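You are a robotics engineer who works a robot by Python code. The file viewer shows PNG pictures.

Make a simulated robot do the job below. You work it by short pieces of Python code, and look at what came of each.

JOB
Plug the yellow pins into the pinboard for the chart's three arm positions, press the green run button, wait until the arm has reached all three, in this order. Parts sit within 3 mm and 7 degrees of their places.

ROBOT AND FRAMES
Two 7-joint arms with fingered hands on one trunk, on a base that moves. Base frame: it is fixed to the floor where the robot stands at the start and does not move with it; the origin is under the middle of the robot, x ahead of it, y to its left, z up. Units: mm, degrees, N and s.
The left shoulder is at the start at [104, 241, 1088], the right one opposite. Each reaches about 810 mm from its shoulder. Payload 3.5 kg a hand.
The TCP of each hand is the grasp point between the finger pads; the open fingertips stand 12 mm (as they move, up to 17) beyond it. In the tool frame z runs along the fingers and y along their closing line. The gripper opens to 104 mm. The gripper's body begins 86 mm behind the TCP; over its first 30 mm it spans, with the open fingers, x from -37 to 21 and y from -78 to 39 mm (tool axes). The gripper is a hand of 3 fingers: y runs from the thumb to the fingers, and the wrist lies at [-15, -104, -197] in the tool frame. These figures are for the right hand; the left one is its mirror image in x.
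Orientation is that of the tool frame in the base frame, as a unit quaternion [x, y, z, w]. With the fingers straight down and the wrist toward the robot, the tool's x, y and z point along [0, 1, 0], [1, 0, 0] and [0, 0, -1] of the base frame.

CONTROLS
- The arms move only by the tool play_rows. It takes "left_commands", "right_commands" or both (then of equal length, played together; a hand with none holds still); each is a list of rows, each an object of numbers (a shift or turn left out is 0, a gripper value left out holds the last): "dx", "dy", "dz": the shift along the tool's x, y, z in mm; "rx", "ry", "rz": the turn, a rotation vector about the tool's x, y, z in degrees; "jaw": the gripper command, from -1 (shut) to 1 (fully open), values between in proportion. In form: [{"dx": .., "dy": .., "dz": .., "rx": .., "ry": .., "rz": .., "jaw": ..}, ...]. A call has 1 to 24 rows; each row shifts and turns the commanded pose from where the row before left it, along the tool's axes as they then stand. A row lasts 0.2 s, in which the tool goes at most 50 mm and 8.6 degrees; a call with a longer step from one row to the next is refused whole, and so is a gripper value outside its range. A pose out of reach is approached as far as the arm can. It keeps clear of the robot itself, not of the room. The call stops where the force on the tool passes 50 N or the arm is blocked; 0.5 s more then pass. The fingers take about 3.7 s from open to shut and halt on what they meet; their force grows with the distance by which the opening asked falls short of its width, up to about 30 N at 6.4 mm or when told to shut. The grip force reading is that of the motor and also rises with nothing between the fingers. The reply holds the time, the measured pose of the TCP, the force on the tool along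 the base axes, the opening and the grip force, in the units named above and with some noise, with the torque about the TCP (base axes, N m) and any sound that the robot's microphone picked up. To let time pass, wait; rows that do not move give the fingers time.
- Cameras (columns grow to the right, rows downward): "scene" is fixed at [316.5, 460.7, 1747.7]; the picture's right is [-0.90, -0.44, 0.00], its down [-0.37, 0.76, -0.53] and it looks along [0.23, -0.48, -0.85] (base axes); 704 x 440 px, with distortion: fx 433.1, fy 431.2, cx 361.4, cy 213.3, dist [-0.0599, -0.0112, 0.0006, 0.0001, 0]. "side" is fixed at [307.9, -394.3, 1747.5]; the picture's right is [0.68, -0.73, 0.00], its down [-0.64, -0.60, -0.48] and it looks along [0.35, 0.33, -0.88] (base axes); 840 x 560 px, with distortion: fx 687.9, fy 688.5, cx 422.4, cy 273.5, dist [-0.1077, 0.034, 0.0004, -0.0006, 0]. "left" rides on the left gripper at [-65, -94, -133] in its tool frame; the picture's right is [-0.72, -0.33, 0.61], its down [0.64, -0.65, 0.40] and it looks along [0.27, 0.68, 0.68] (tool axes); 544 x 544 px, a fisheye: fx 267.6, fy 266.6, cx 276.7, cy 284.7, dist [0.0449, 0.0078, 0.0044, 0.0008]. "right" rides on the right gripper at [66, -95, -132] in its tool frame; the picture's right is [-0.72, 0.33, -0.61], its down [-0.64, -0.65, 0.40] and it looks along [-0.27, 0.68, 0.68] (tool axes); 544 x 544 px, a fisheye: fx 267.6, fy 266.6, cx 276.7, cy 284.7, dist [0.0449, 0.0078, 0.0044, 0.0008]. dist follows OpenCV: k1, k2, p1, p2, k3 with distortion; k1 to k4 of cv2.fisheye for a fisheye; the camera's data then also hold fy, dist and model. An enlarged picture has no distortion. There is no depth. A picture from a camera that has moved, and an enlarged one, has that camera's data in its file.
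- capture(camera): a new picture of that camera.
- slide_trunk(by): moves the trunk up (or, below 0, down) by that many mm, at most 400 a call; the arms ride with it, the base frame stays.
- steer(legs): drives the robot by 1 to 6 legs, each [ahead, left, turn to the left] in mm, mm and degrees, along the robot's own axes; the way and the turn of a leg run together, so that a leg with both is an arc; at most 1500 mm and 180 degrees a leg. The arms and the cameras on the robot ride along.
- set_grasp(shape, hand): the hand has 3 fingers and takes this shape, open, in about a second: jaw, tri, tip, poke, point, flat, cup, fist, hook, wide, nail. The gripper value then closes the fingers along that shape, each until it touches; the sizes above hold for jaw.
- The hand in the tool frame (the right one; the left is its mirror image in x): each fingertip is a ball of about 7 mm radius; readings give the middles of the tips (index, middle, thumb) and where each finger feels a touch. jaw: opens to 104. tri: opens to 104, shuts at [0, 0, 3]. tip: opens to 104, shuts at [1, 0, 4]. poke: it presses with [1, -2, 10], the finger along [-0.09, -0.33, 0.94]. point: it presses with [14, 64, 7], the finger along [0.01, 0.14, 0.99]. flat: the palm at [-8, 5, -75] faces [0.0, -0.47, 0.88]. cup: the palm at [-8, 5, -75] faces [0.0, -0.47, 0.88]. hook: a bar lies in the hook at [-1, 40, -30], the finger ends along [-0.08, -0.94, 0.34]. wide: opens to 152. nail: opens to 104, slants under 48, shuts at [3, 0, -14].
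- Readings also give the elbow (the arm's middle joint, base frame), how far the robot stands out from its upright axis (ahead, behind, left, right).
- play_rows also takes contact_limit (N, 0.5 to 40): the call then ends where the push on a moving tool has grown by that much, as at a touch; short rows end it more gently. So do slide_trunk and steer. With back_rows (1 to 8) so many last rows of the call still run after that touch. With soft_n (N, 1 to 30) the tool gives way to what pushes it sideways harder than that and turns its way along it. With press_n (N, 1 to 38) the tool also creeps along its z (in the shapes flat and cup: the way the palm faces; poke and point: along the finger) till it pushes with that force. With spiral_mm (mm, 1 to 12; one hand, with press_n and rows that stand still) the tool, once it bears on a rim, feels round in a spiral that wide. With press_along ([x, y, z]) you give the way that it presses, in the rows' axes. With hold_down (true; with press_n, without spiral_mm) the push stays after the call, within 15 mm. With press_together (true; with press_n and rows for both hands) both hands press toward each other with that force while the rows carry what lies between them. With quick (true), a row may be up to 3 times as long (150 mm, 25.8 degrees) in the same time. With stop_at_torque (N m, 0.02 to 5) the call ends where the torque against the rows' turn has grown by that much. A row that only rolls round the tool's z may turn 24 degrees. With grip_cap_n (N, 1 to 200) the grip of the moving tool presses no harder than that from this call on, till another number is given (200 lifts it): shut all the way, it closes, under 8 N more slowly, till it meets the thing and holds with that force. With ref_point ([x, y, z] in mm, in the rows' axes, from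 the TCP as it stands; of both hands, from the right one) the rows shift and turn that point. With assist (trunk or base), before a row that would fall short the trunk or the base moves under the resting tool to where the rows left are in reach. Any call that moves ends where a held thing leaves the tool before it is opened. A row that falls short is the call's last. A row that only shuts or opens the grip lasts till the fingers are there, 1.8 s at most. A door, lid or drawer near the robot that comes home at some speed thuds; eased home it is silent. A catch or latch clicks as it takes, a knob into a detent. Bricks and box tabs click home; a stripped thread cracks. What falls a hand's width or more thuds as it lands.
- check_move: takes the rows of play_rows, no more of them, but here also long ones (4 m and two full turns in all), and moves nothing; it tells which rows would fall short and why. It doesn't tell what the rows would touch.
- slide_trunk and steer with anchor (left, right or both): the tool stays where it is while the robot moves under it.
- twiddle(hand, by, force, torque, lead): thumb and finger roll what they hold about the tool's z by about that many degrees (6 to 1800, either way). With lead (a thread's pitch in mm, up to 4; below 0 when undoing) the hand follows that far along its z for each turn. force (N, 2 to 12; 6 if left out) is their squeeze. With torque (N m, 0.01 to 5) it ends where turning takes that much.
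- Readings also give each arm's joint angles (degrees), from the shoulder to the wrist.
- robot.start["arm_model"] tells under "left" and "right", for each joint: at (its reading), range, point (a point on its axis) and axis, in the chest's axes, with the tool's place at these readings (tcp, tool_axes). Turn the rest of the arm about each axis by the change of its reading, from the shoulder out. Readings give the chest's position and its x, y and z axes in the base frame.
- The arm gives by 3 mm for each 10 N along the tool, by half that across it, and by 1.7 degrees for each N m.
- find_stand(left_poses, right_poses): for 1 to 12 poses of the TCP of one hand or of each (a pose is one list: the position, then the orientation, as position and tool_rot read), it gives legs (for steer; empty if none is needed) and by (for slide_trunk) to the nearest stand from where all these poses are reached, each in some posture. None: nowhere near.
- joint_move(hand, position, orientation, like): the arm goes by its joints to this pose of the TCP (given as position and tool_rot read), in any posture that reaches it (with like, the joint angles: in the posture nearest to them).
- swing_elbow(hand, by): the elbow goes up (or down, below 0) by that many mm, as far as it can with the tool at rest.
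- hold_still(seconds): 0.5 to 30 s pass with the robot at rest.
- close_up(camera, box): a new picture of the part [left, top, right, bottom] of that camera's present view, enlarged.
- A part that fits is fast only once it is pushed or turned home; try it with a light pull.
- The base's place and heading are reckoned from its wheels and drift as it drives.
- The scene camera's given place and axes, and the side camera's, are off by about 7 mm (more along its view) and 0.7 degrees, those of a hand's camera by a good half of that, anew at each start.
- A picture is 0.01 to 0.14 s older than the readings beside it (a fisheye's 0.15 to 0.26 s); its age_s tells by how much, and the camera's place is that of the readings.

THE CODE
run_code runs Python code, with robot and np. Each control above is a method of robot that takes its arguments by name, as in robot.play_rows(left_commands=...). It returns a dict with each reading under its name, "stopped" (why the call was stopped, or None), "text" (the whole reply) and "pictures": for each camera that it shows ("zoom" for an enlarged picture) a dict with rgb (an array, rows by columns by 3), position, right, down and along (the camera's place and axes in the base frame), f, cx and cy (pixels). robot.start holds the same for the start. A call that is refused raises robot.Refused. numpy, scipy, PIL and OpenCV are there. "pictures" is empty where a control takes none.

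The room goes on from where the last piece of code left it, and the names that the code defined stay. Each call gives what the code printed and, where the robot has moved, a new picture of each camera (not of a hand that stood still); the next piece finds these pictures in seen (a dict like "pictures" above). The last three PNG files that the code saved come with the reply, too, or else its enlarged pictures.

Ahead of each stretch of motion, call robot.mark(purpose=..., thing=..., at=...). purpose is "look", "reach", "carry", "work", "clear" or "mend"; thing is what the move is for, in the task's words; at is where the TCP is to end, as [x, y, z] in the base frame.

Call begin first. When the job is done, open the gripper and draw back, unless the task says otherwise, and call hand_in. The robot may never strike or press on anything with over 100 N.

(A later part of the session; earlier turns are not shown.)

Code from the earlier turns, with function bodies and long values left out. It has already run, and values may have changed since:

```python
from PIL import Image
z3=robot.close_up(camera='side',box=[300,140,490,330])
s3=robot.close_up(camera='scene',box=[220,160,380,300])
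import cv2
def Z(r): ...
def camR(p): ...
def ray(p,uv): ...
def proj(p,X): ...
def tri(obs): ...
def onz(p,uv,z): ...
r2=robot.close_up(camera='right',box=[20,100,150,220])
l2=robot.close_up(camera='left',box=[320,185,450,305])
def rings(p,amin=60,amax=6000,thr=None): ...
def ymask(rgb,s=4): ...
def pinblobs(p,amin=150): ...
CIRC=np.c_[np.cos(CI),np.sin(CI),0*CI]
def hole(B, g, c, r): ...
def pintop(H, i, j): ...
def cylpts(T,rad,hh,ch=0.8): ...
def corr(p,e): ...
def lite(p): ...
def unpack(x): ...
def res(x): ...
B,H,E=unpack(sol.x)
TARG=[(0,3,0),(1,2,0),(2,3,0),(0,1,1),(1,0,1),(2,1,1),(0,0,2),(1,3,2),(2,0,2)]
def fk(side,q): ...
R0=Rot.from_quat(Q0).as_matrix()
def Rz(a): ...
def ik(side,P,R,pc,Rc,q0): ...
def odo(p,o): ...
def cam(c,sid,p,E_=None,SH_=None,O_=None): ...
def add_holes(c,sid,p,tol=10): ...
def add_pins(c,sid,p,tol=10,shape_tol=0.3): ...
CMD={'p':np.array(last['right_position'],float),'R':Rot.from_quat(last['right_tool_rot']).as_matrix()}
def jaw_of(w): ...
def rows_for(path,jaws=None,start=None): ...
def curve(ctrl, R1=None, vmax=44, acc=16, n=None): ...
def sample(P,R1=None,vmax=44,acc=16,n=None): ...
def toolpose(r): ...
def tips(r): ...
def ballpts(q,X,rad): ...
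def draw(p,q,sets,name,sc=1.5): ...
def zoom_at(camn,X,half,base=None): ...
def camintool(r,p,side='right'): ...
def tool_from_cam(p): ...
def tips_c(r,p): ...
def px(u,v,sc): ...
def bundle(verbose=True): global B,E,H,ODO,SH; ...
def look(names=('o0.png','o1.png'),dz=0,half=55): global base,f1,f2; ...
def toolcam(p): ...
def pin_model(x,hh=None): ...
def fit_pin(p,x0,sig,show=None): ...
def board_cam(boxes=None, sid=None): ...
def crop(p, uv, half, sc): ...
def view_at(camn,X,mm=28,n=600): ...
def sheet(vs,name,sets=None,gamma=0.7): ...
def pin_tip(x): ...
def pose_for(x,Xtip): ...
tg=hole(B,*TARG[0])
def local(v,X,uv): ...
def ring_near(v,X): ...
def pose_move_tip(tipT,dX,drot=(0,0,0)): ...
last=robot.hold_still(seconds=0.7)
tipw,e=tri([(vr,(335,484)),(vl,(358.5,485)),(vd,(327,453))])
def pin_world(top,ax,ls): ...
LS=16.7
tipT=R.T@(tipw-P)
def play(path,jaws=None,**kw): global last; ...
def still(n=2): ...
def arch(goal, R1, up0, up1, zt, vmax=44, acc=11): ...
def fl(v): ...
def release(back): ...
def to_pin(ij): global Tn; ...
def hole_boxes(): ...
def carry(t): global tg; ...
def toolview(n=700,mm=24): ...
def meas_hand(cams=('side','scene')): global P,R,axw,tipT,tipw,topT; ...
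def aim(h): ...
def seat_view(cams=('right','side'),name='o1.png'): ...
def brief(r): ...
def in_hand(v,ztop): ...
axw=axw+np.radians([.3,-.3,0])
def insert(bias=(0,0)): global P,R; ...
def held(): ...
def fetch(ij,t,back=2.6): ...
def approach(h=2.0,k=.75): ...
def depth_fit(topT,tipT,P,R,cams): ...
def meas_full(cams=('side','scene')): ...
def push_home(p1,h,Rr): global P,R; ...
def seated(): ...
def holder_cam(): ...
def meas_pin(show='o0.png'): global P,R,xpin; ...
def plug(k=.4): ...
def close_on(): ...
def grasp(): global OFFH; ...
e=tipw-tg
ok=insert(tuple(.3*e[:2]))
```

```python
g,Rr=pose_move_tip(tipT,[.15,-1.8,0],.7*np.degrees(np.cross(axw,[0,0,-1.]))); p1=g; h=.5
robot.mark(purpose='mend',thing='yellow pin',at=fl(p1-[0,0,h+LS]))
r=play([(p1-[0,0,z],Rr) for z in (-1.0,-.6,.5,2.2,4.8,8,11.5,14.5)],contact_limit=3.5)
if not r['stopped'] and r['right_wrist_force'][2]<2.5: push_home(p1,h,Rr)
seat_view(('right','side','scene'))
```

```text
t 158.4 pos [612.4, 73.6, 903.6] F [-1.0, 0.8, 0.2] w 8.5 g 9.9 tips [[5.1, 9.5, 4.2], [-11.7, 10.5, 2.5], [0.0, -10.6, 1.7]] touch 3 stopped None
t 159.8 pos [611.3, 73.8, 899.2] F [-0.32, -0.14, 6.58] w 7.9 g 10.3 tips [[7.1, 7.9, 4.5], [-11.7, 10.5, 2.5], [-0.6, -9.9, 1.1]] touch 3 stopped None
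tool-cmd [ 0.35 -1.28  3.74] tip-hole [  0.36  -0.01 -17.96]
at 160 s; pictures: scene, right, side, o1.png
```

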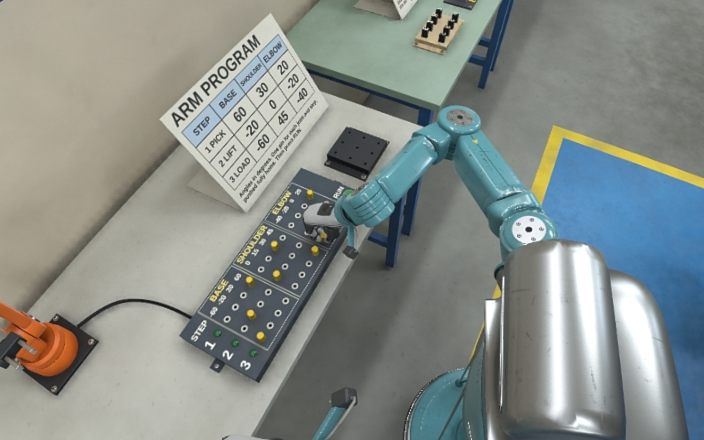

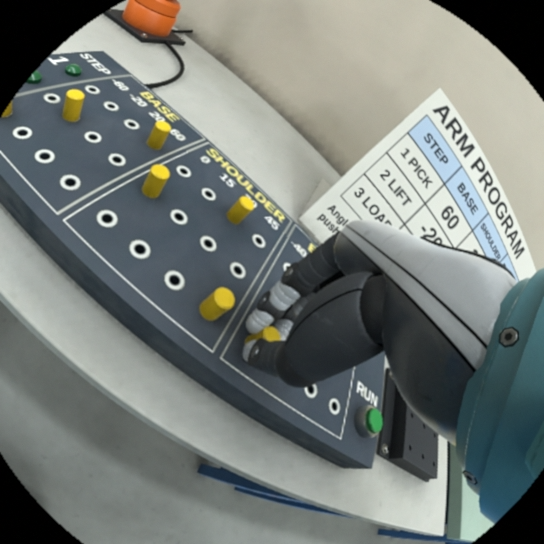

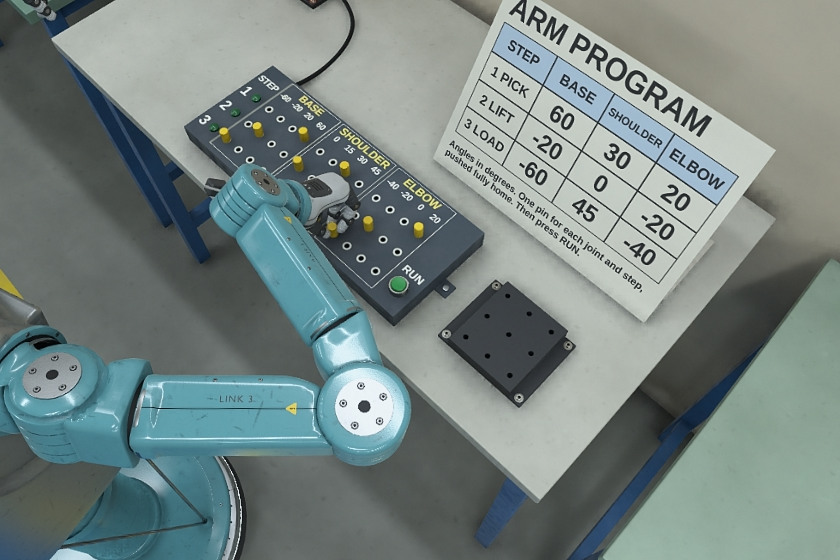

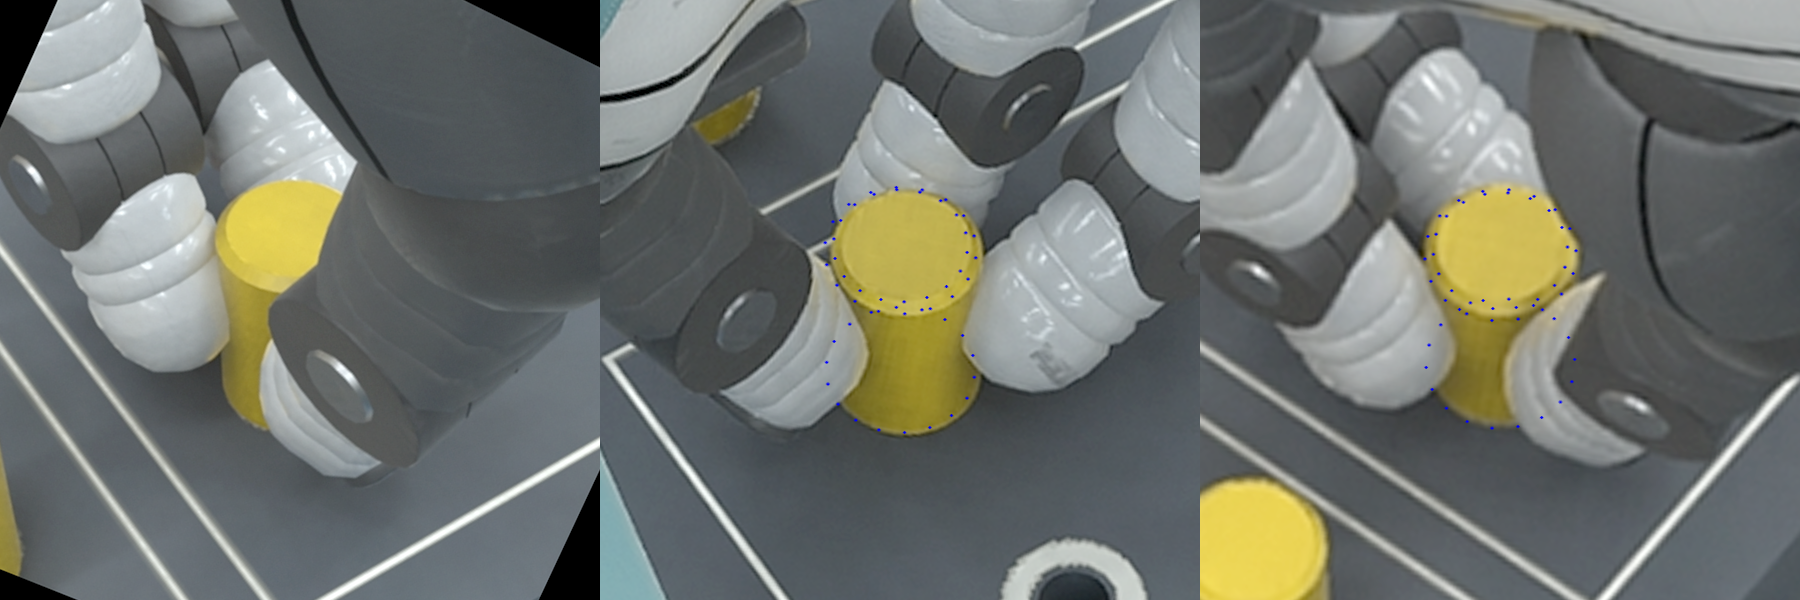

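```python
BT,e=tri([(cam('side','x',Z(z3)),(431,427)),(cam('scene','x',Z(s3)),(507,104)),(cam('left','0left',Z(l2)),(447.5,181)),(cam('right','0right',Z(r2)),(380,399))]); print(BT,e)
release(3.0); assert last['right_gripper_width']>19
OFFB=np.array([-.5,-1.7,.8]); PK=np.array([1,-2,10.]); gb=BT-R0@PK-OFFB
robot.mark(purpose='reach',thing='green run button',at=fl(gb))
path=arch(gb+[0,0,28],R0,20,1,950); assert 'every row is in reach' in robot.check_move(right_commands=rows_for(path))['text']
play(path)
last=robot.set_grasp(shape='poke',hand='right'); brief(last)
allp=[(cylpts(hole(B,*t)+[0,0,H[7]],H[6],H[7])[::9],(0,0,255)) for t in TARG]
f=Z(robot.close_up(camera='side',box=[185,60,455,265])); draw(f,cam('side','x',f),[],'o0.png',1.5)
ims=[]
for t in TARG:
    X=hole(B,*t); v=view_at('side',X+[0,0,11],mm=18,n=330); sheet([v],'tmp.png',[[(cylpts(X+[0,0,H[7]],H[6],H[7])[::4],(0,0,255))]]); ims.append(np.array(Image.open('tmp.png')))
import os; os.remove('tmp.png')
Image.fromarray(np.vstack([np.hstack(ims[i:i+3]) for i in(0,3,6)])).save('o1.png')
sheet([view_at(c,BT+[0,0,20],mm=50,n=600) for c in('right','scene')],'o2.png')
```

```text
[612.53 -63.58 899.31] [0.2, 0.8, 1.1, 0.4]
t 161.3 pos [612.1, 74.9, 899.4] F [0.9, -0.5, 0.9] w 24.3 g 0.1 tips [[5.9, 19.7, 4.3], [-11.3, 17.8, 3.0], [-0.1, -18.5, 1.5]] touch 0 stopped None
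t 163.8 pos [616.6, -64.2, 935.9] F [0.4, 0.3, -0.1] w 24.4 g 0.0 tips [[5.9, 19.7, 4.3], [-11.3, 17.8, 3.0], [-0.1, -18.5, 1.5]] touch 0 stopped None
t 165.4 pos [616.6, -63.7, 935.9] F [-0.2, -0.2, -0.2] w 0.0 g 0.0 tips [[1.0, 7.2, 5.5], [-8.6, -3.6, -44.2], [9.6, 0.2, -39.4]] touch 0 stopped None
at 165 s; pictures: scene, right, side, o0.png, o1.png, o2.png
```

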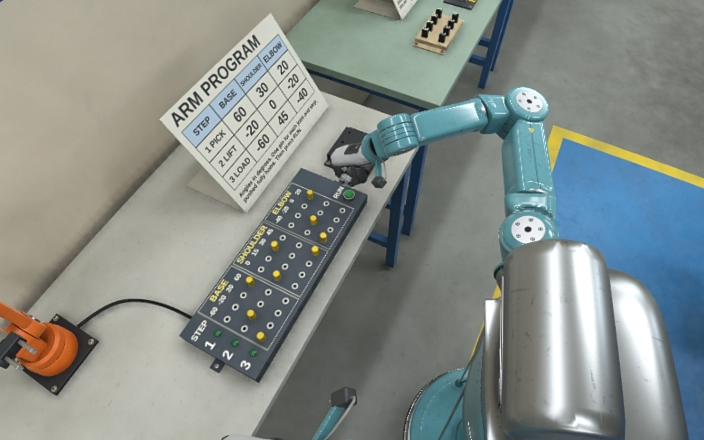

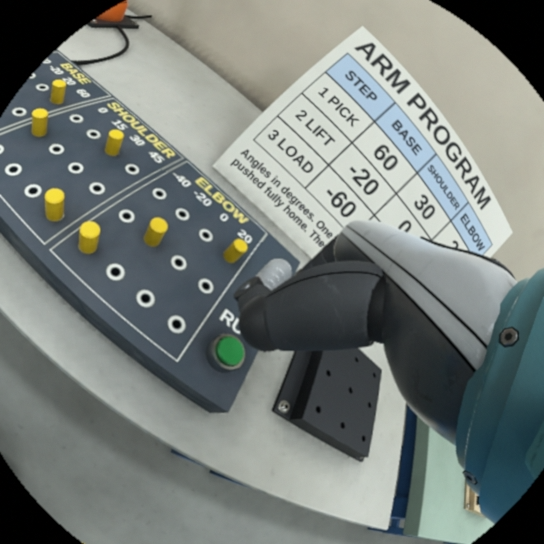

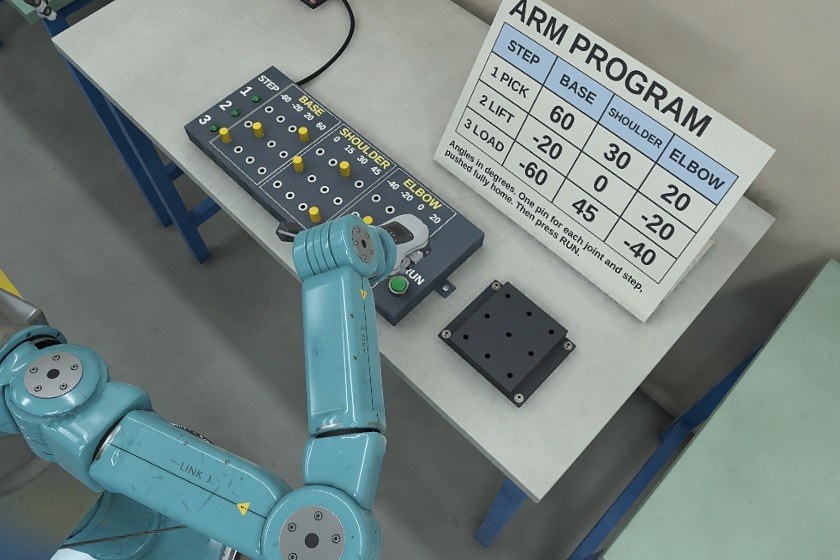

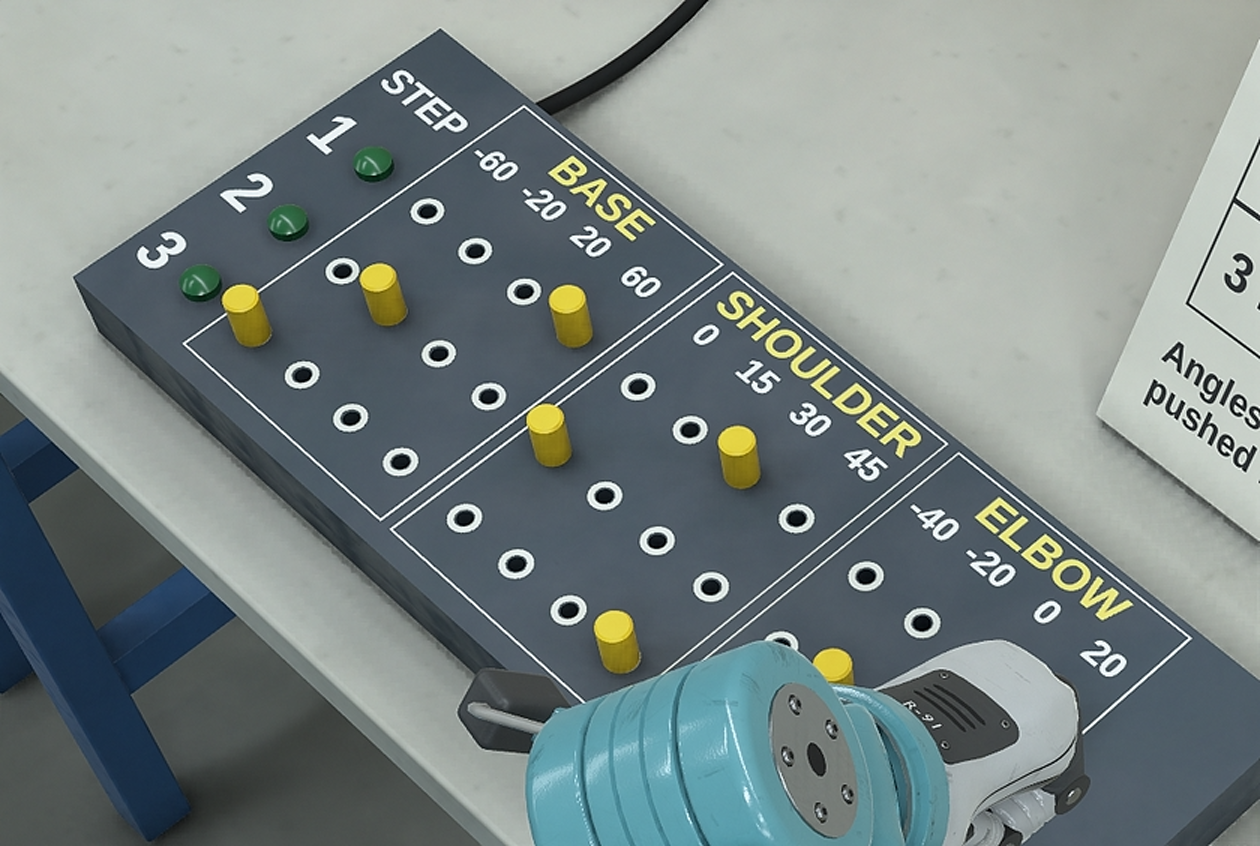

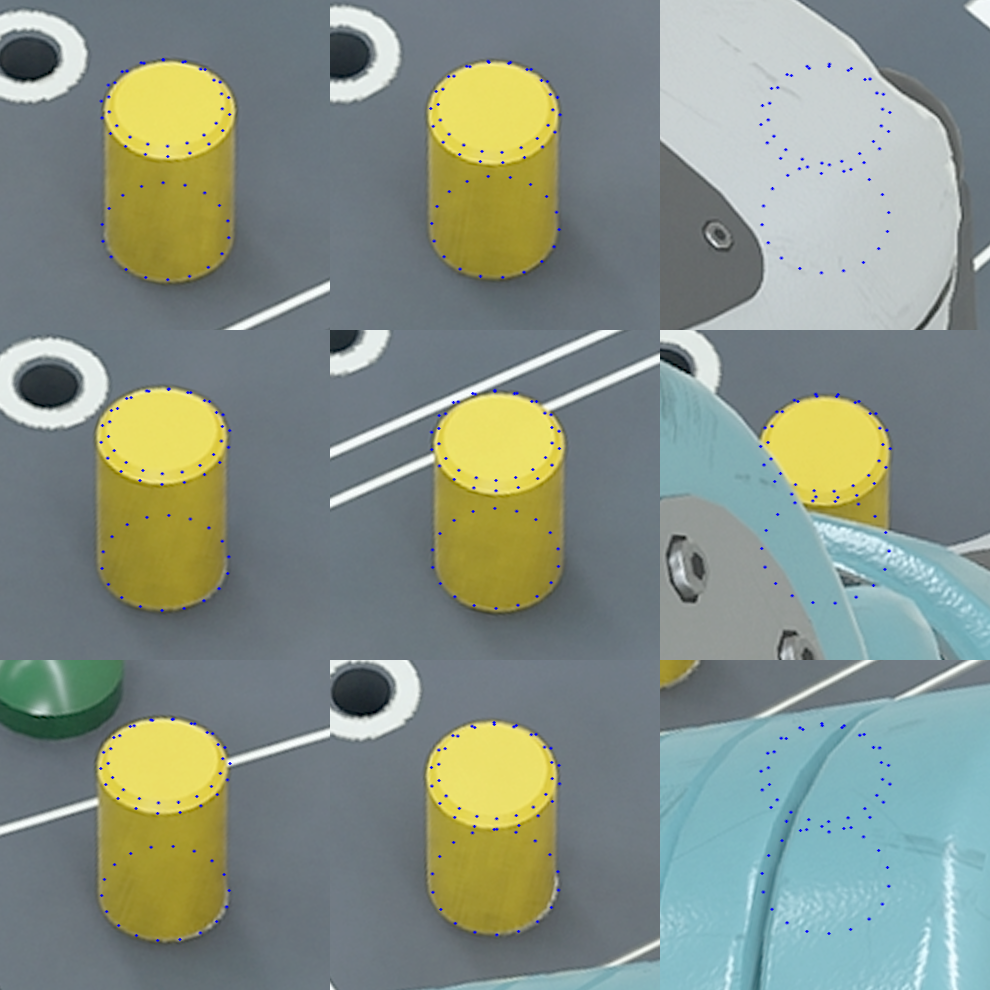

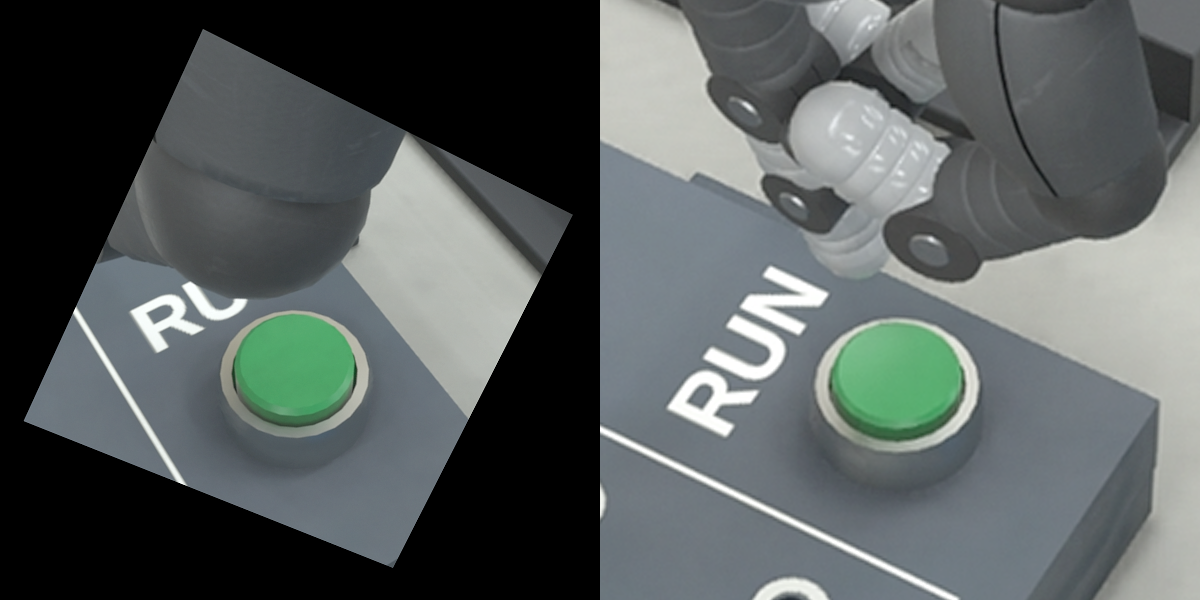

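```python
last=robot.hold_still(seconds=0.5); brief(last)
P,R,n,rms,dd=board_cam(hole_boxes()); it=P+R@np.array(last['right_fingertips'][0]); print(P-CMD['p'],n,'index - button',it-BT)
vv=[view_at('scene',hole(B,*t)+[0,0,11],mm=18,n=400) for t in TARG[2::3]]
sheet(vv,'o0.png',[[(cylpts(hole(B,*t)+[0,0,H[7]],H[6],H[7])[::4],(0,0,255))] for t in TARG[2::3]])
vv=[view_at(c,BT+[0,0,20],mm=50,n=600) for c in('side','scene')]
sheet(vv,'o1.png',[[(ballpts(v,it,7)[::3],(255,0,0)),((BT+CIRC*11)[::3],(0,0,255))] for v in vv])
Image.fromarray(Z(robot.close_up(camera='right',box=[60,150,280,370]))['rgb']).save('o2.png')
```

```text
t 165.9 pos [616.6, -63.8, 935.9] F [-0.11, -0.37, -0.15] w 0.0 g 0.1 tips [[2.9, 0.5, 2.8], [-9.1, -4.3, -47.8], [5.7, -3.0, -40.7]] touch 0 stopped None
[ 0.08 -2.46 -0.63] 35 index - button [ 3.08  1.16 33.78]
at 166 s; pictures: scene, side, o0.png, o1.png, o2.png
```

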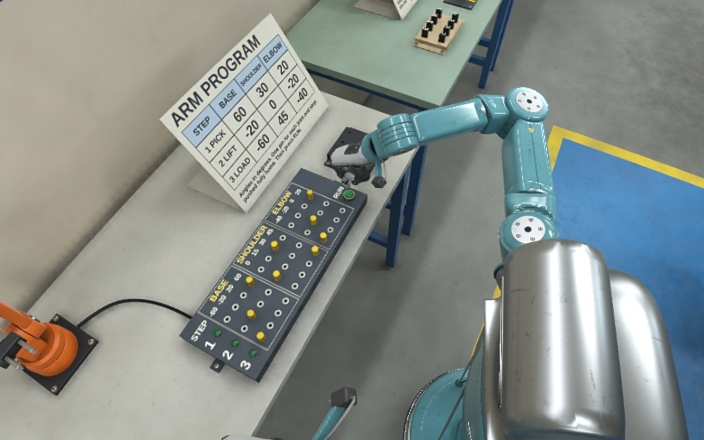

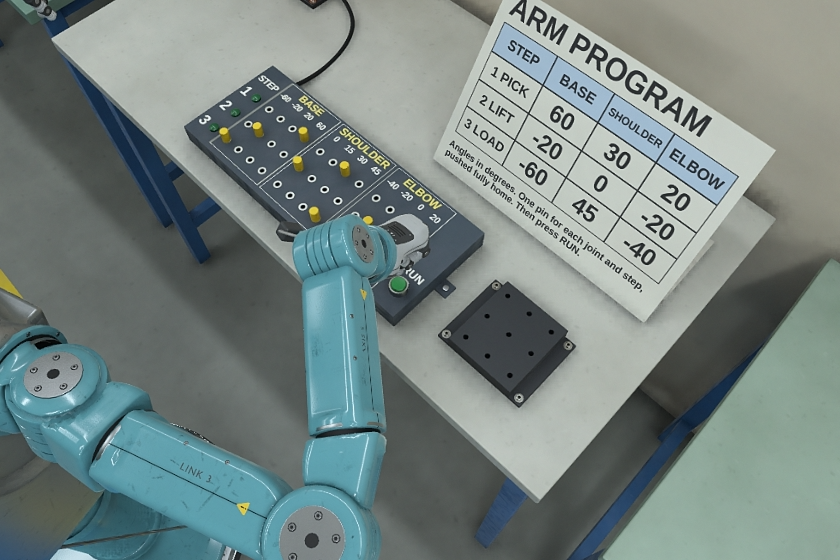

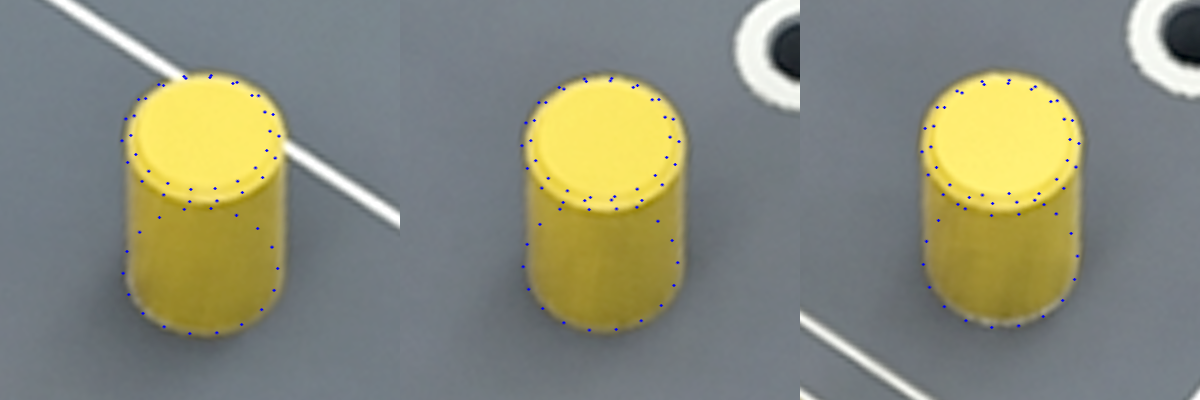

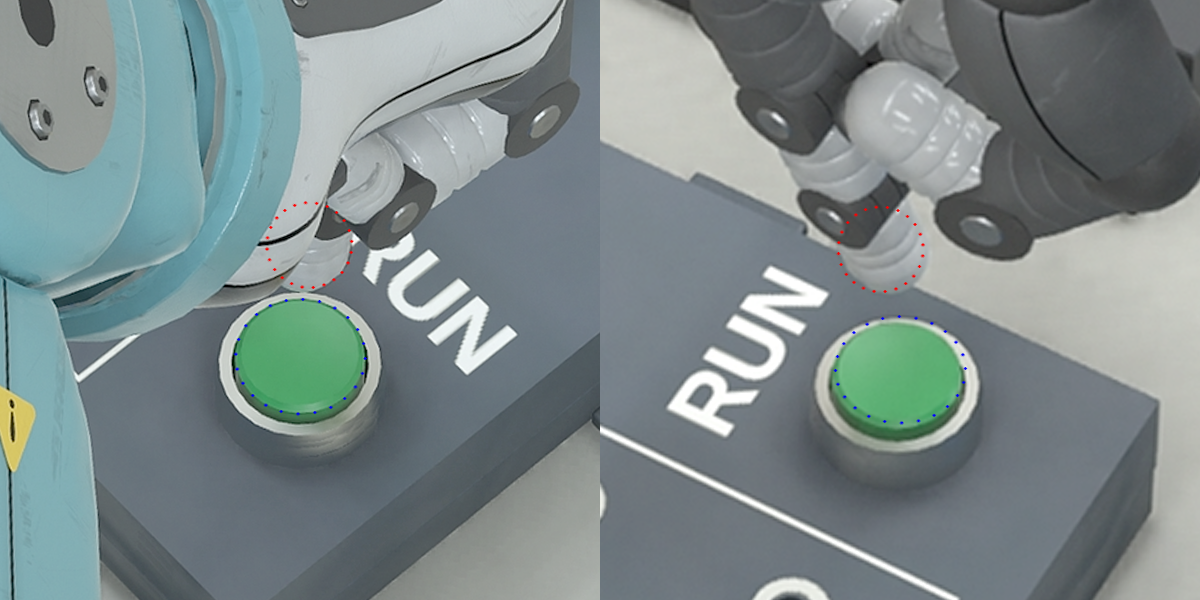

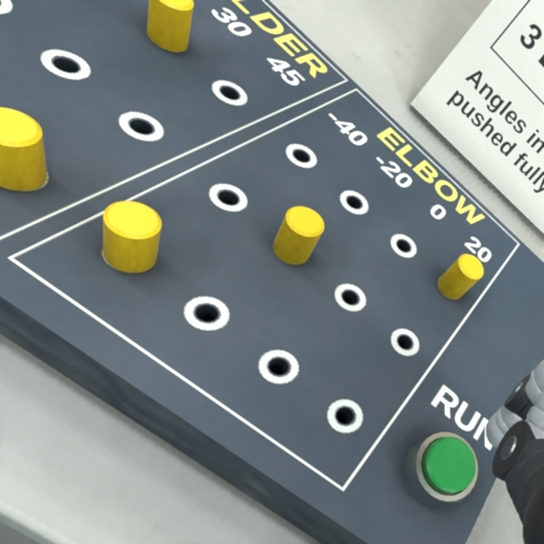

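```python
arm0=Z(robot.close_up(camera='left',box=[170,40,470,290]))['rgb']
p1=CMD['p']+[-2.5,-1.0,0]
robot.mark(purpose='work',thing='green run button',at=fl(p1-[0,0,31]))
zs=(4,9,14,19,23,26,28,30,31.5,33,34.5,36,37.5,37.5)
rows=rows_for([(p1-[0,0,z],R0) for z in zs])+[{'dz':-6},{'dz':-12},{'dz':-12}]
off=np.array(last['right_position'])-CMD['p']
last=robot.play_rows(right_commands=rows,contact_limit=10,back_rows=3); CMD['p']=np.array(last['right_position'])-off
print('\n'.join(l for l in last['text'].split('\n') if not l.startswith(('left','chest','trunk','stands','robot'))))
Image.fromarray(np.hstack([arm0,Z(robot.close_up(camera='left',box=[170,40,470,290]))['rgb']])).save('o0.png')
```

```text
clock: 170.2
right_position: [612.5, -65.4, 933.7]
right_tool_rot: [0.707, 0.707, 0.004, -0.004]
right_wrist_force: [0.0, 0.6, -0.6]
right_moment: [-0.02, 0.0, 0.01]
right_gripper_width: 0.0
right_finger_force: 0.1
right_shape: poke
right_fingertips: [[2.1, 1.2, 2.8], [-9.1, -4.3, -47.8], [6.2, -3.8, -40.7]]
right_joint angles: [84.6, 97.8, -63.0, 127.5, 68.2, -70.8, 53.4]
right_elbow: [303.7, -274.4, 1104.2]
right joints allow a turn about the tool's z of: [50.0, -210.0]
a touch in row 13; it went on from row 15
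heard: click
at 170 s; pictures: scene, right, side, o0.png
```

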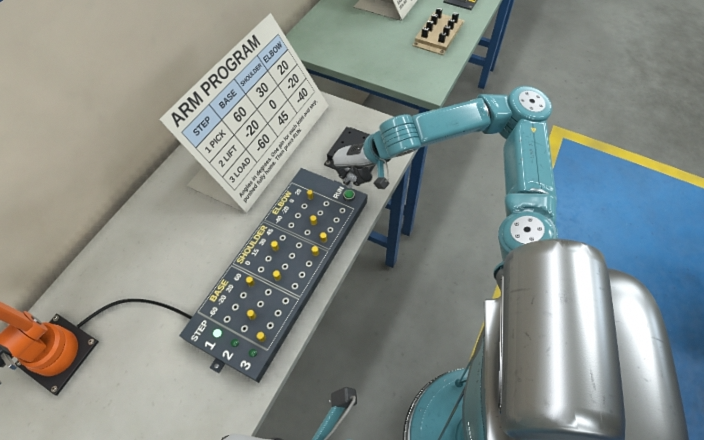

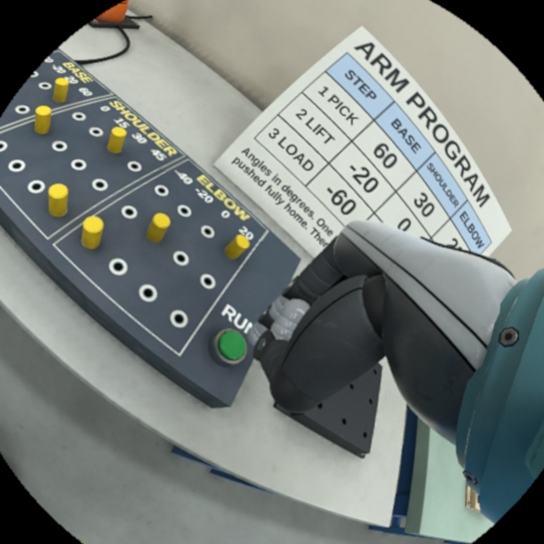

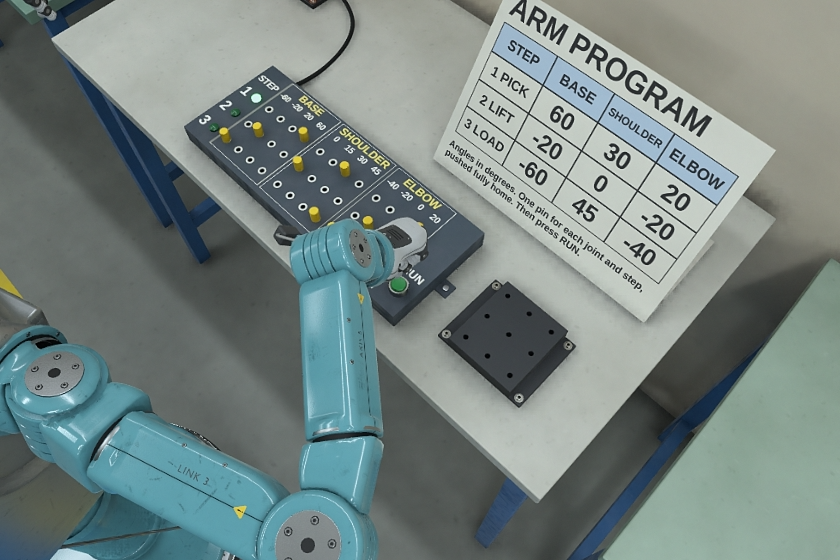

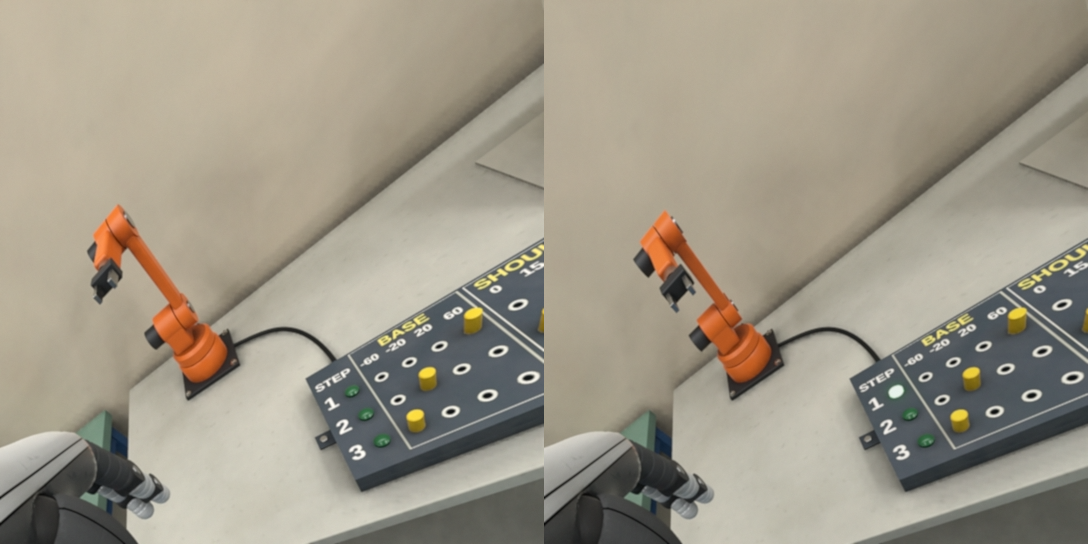

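```python
frames=[]
def snap():
    im=cv2.resize(Z(robot.close_up(camera='left',box=[170,40,470,290]))['rgb'][120:500],None,fx=.75,fy=.75,interpolation=cv2.INTER_AREA)
    cv2.putText(im,str(last['clock']),(8,22),cv2.FONT_HERSHEY_SIMPLEX,.7,(0,0,0),2); frames.append(im)
    print(last['clock'],[l for l in last['text'].split('\n') if 'heard' in l])
g=np.array([560,-130,1060.])
path=curve([CMD['p']+[0,0,80],g],R0,vmax=36,acc=12); c=robot.check_move(right_commands=rows_for(path))['text']; print(c); assert 'every row is in reach' in c
robot.mark(purpose='clear',thing='green run button',at=fl(g))
play(path); snap()
last=robot.set_grasp(shape='jaw',hand='right'); snap()
for i in range(10):
    last=robot.hold_still(seconds=1.2); snap()
Image.fromarray(np.vstack([np.hstack(frames[i:i+4]) for i in(0,4,8)])).save('o0.png')
```

```text
every row is in reach
right fingertips at the last pose, as now bent (base frame): [[564.0, -130.0, 1056.0], [559.0, -141.0, 1106.0], [559.0, -126.0, 1100.0]]
t 172.7 pos [562.0, -131.7, 1059.6] F [-0.6, -0.7, 0.0] w 0.0 g 0.0 tips [[2.1, 1.2, 2.8], [-9.1, -4.3, -47.8], [6.2, -3.8, -40.7]] touch 0 stopped None
172.7 []
173.8 []
175.1 []
176.5 []
177.9 []
179.3 []
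180.7 []
182.2 []
183.6 []
185.0 []
186.4 []
187.8 []
at 188 s; pictures: scene, right, side, o0.png
```

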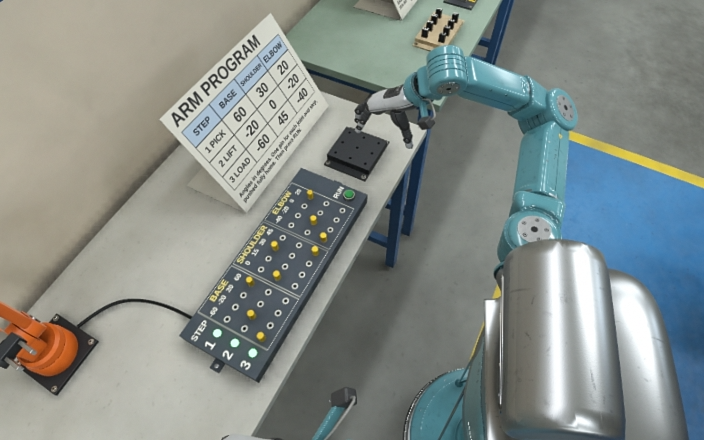

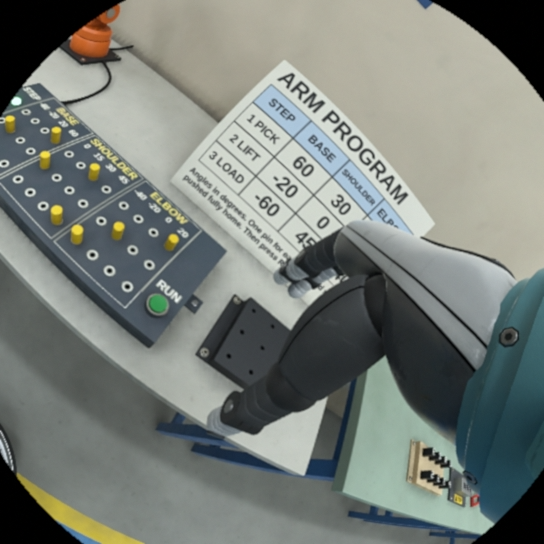

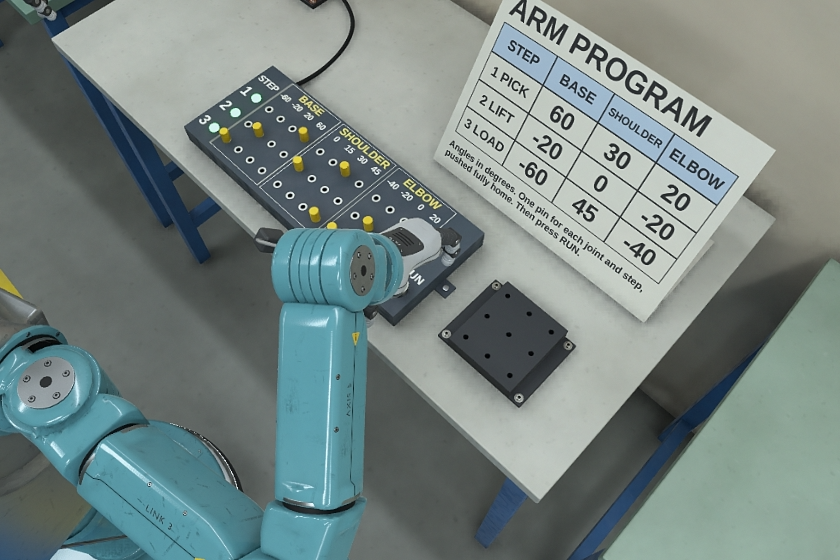

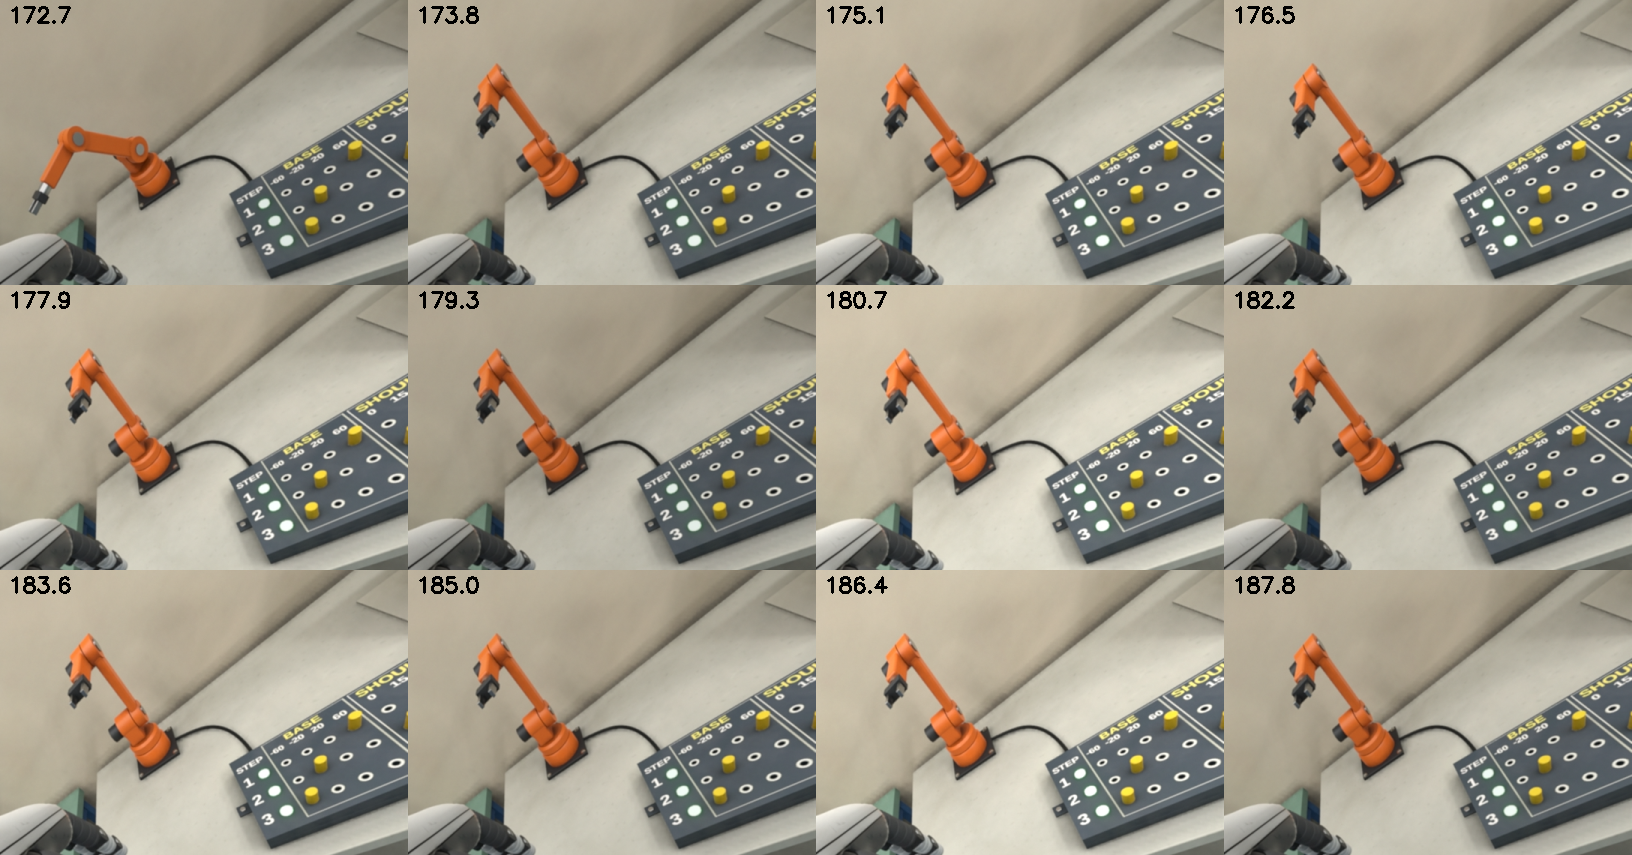

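Request:
hand_in()

```text
Handed in.
```

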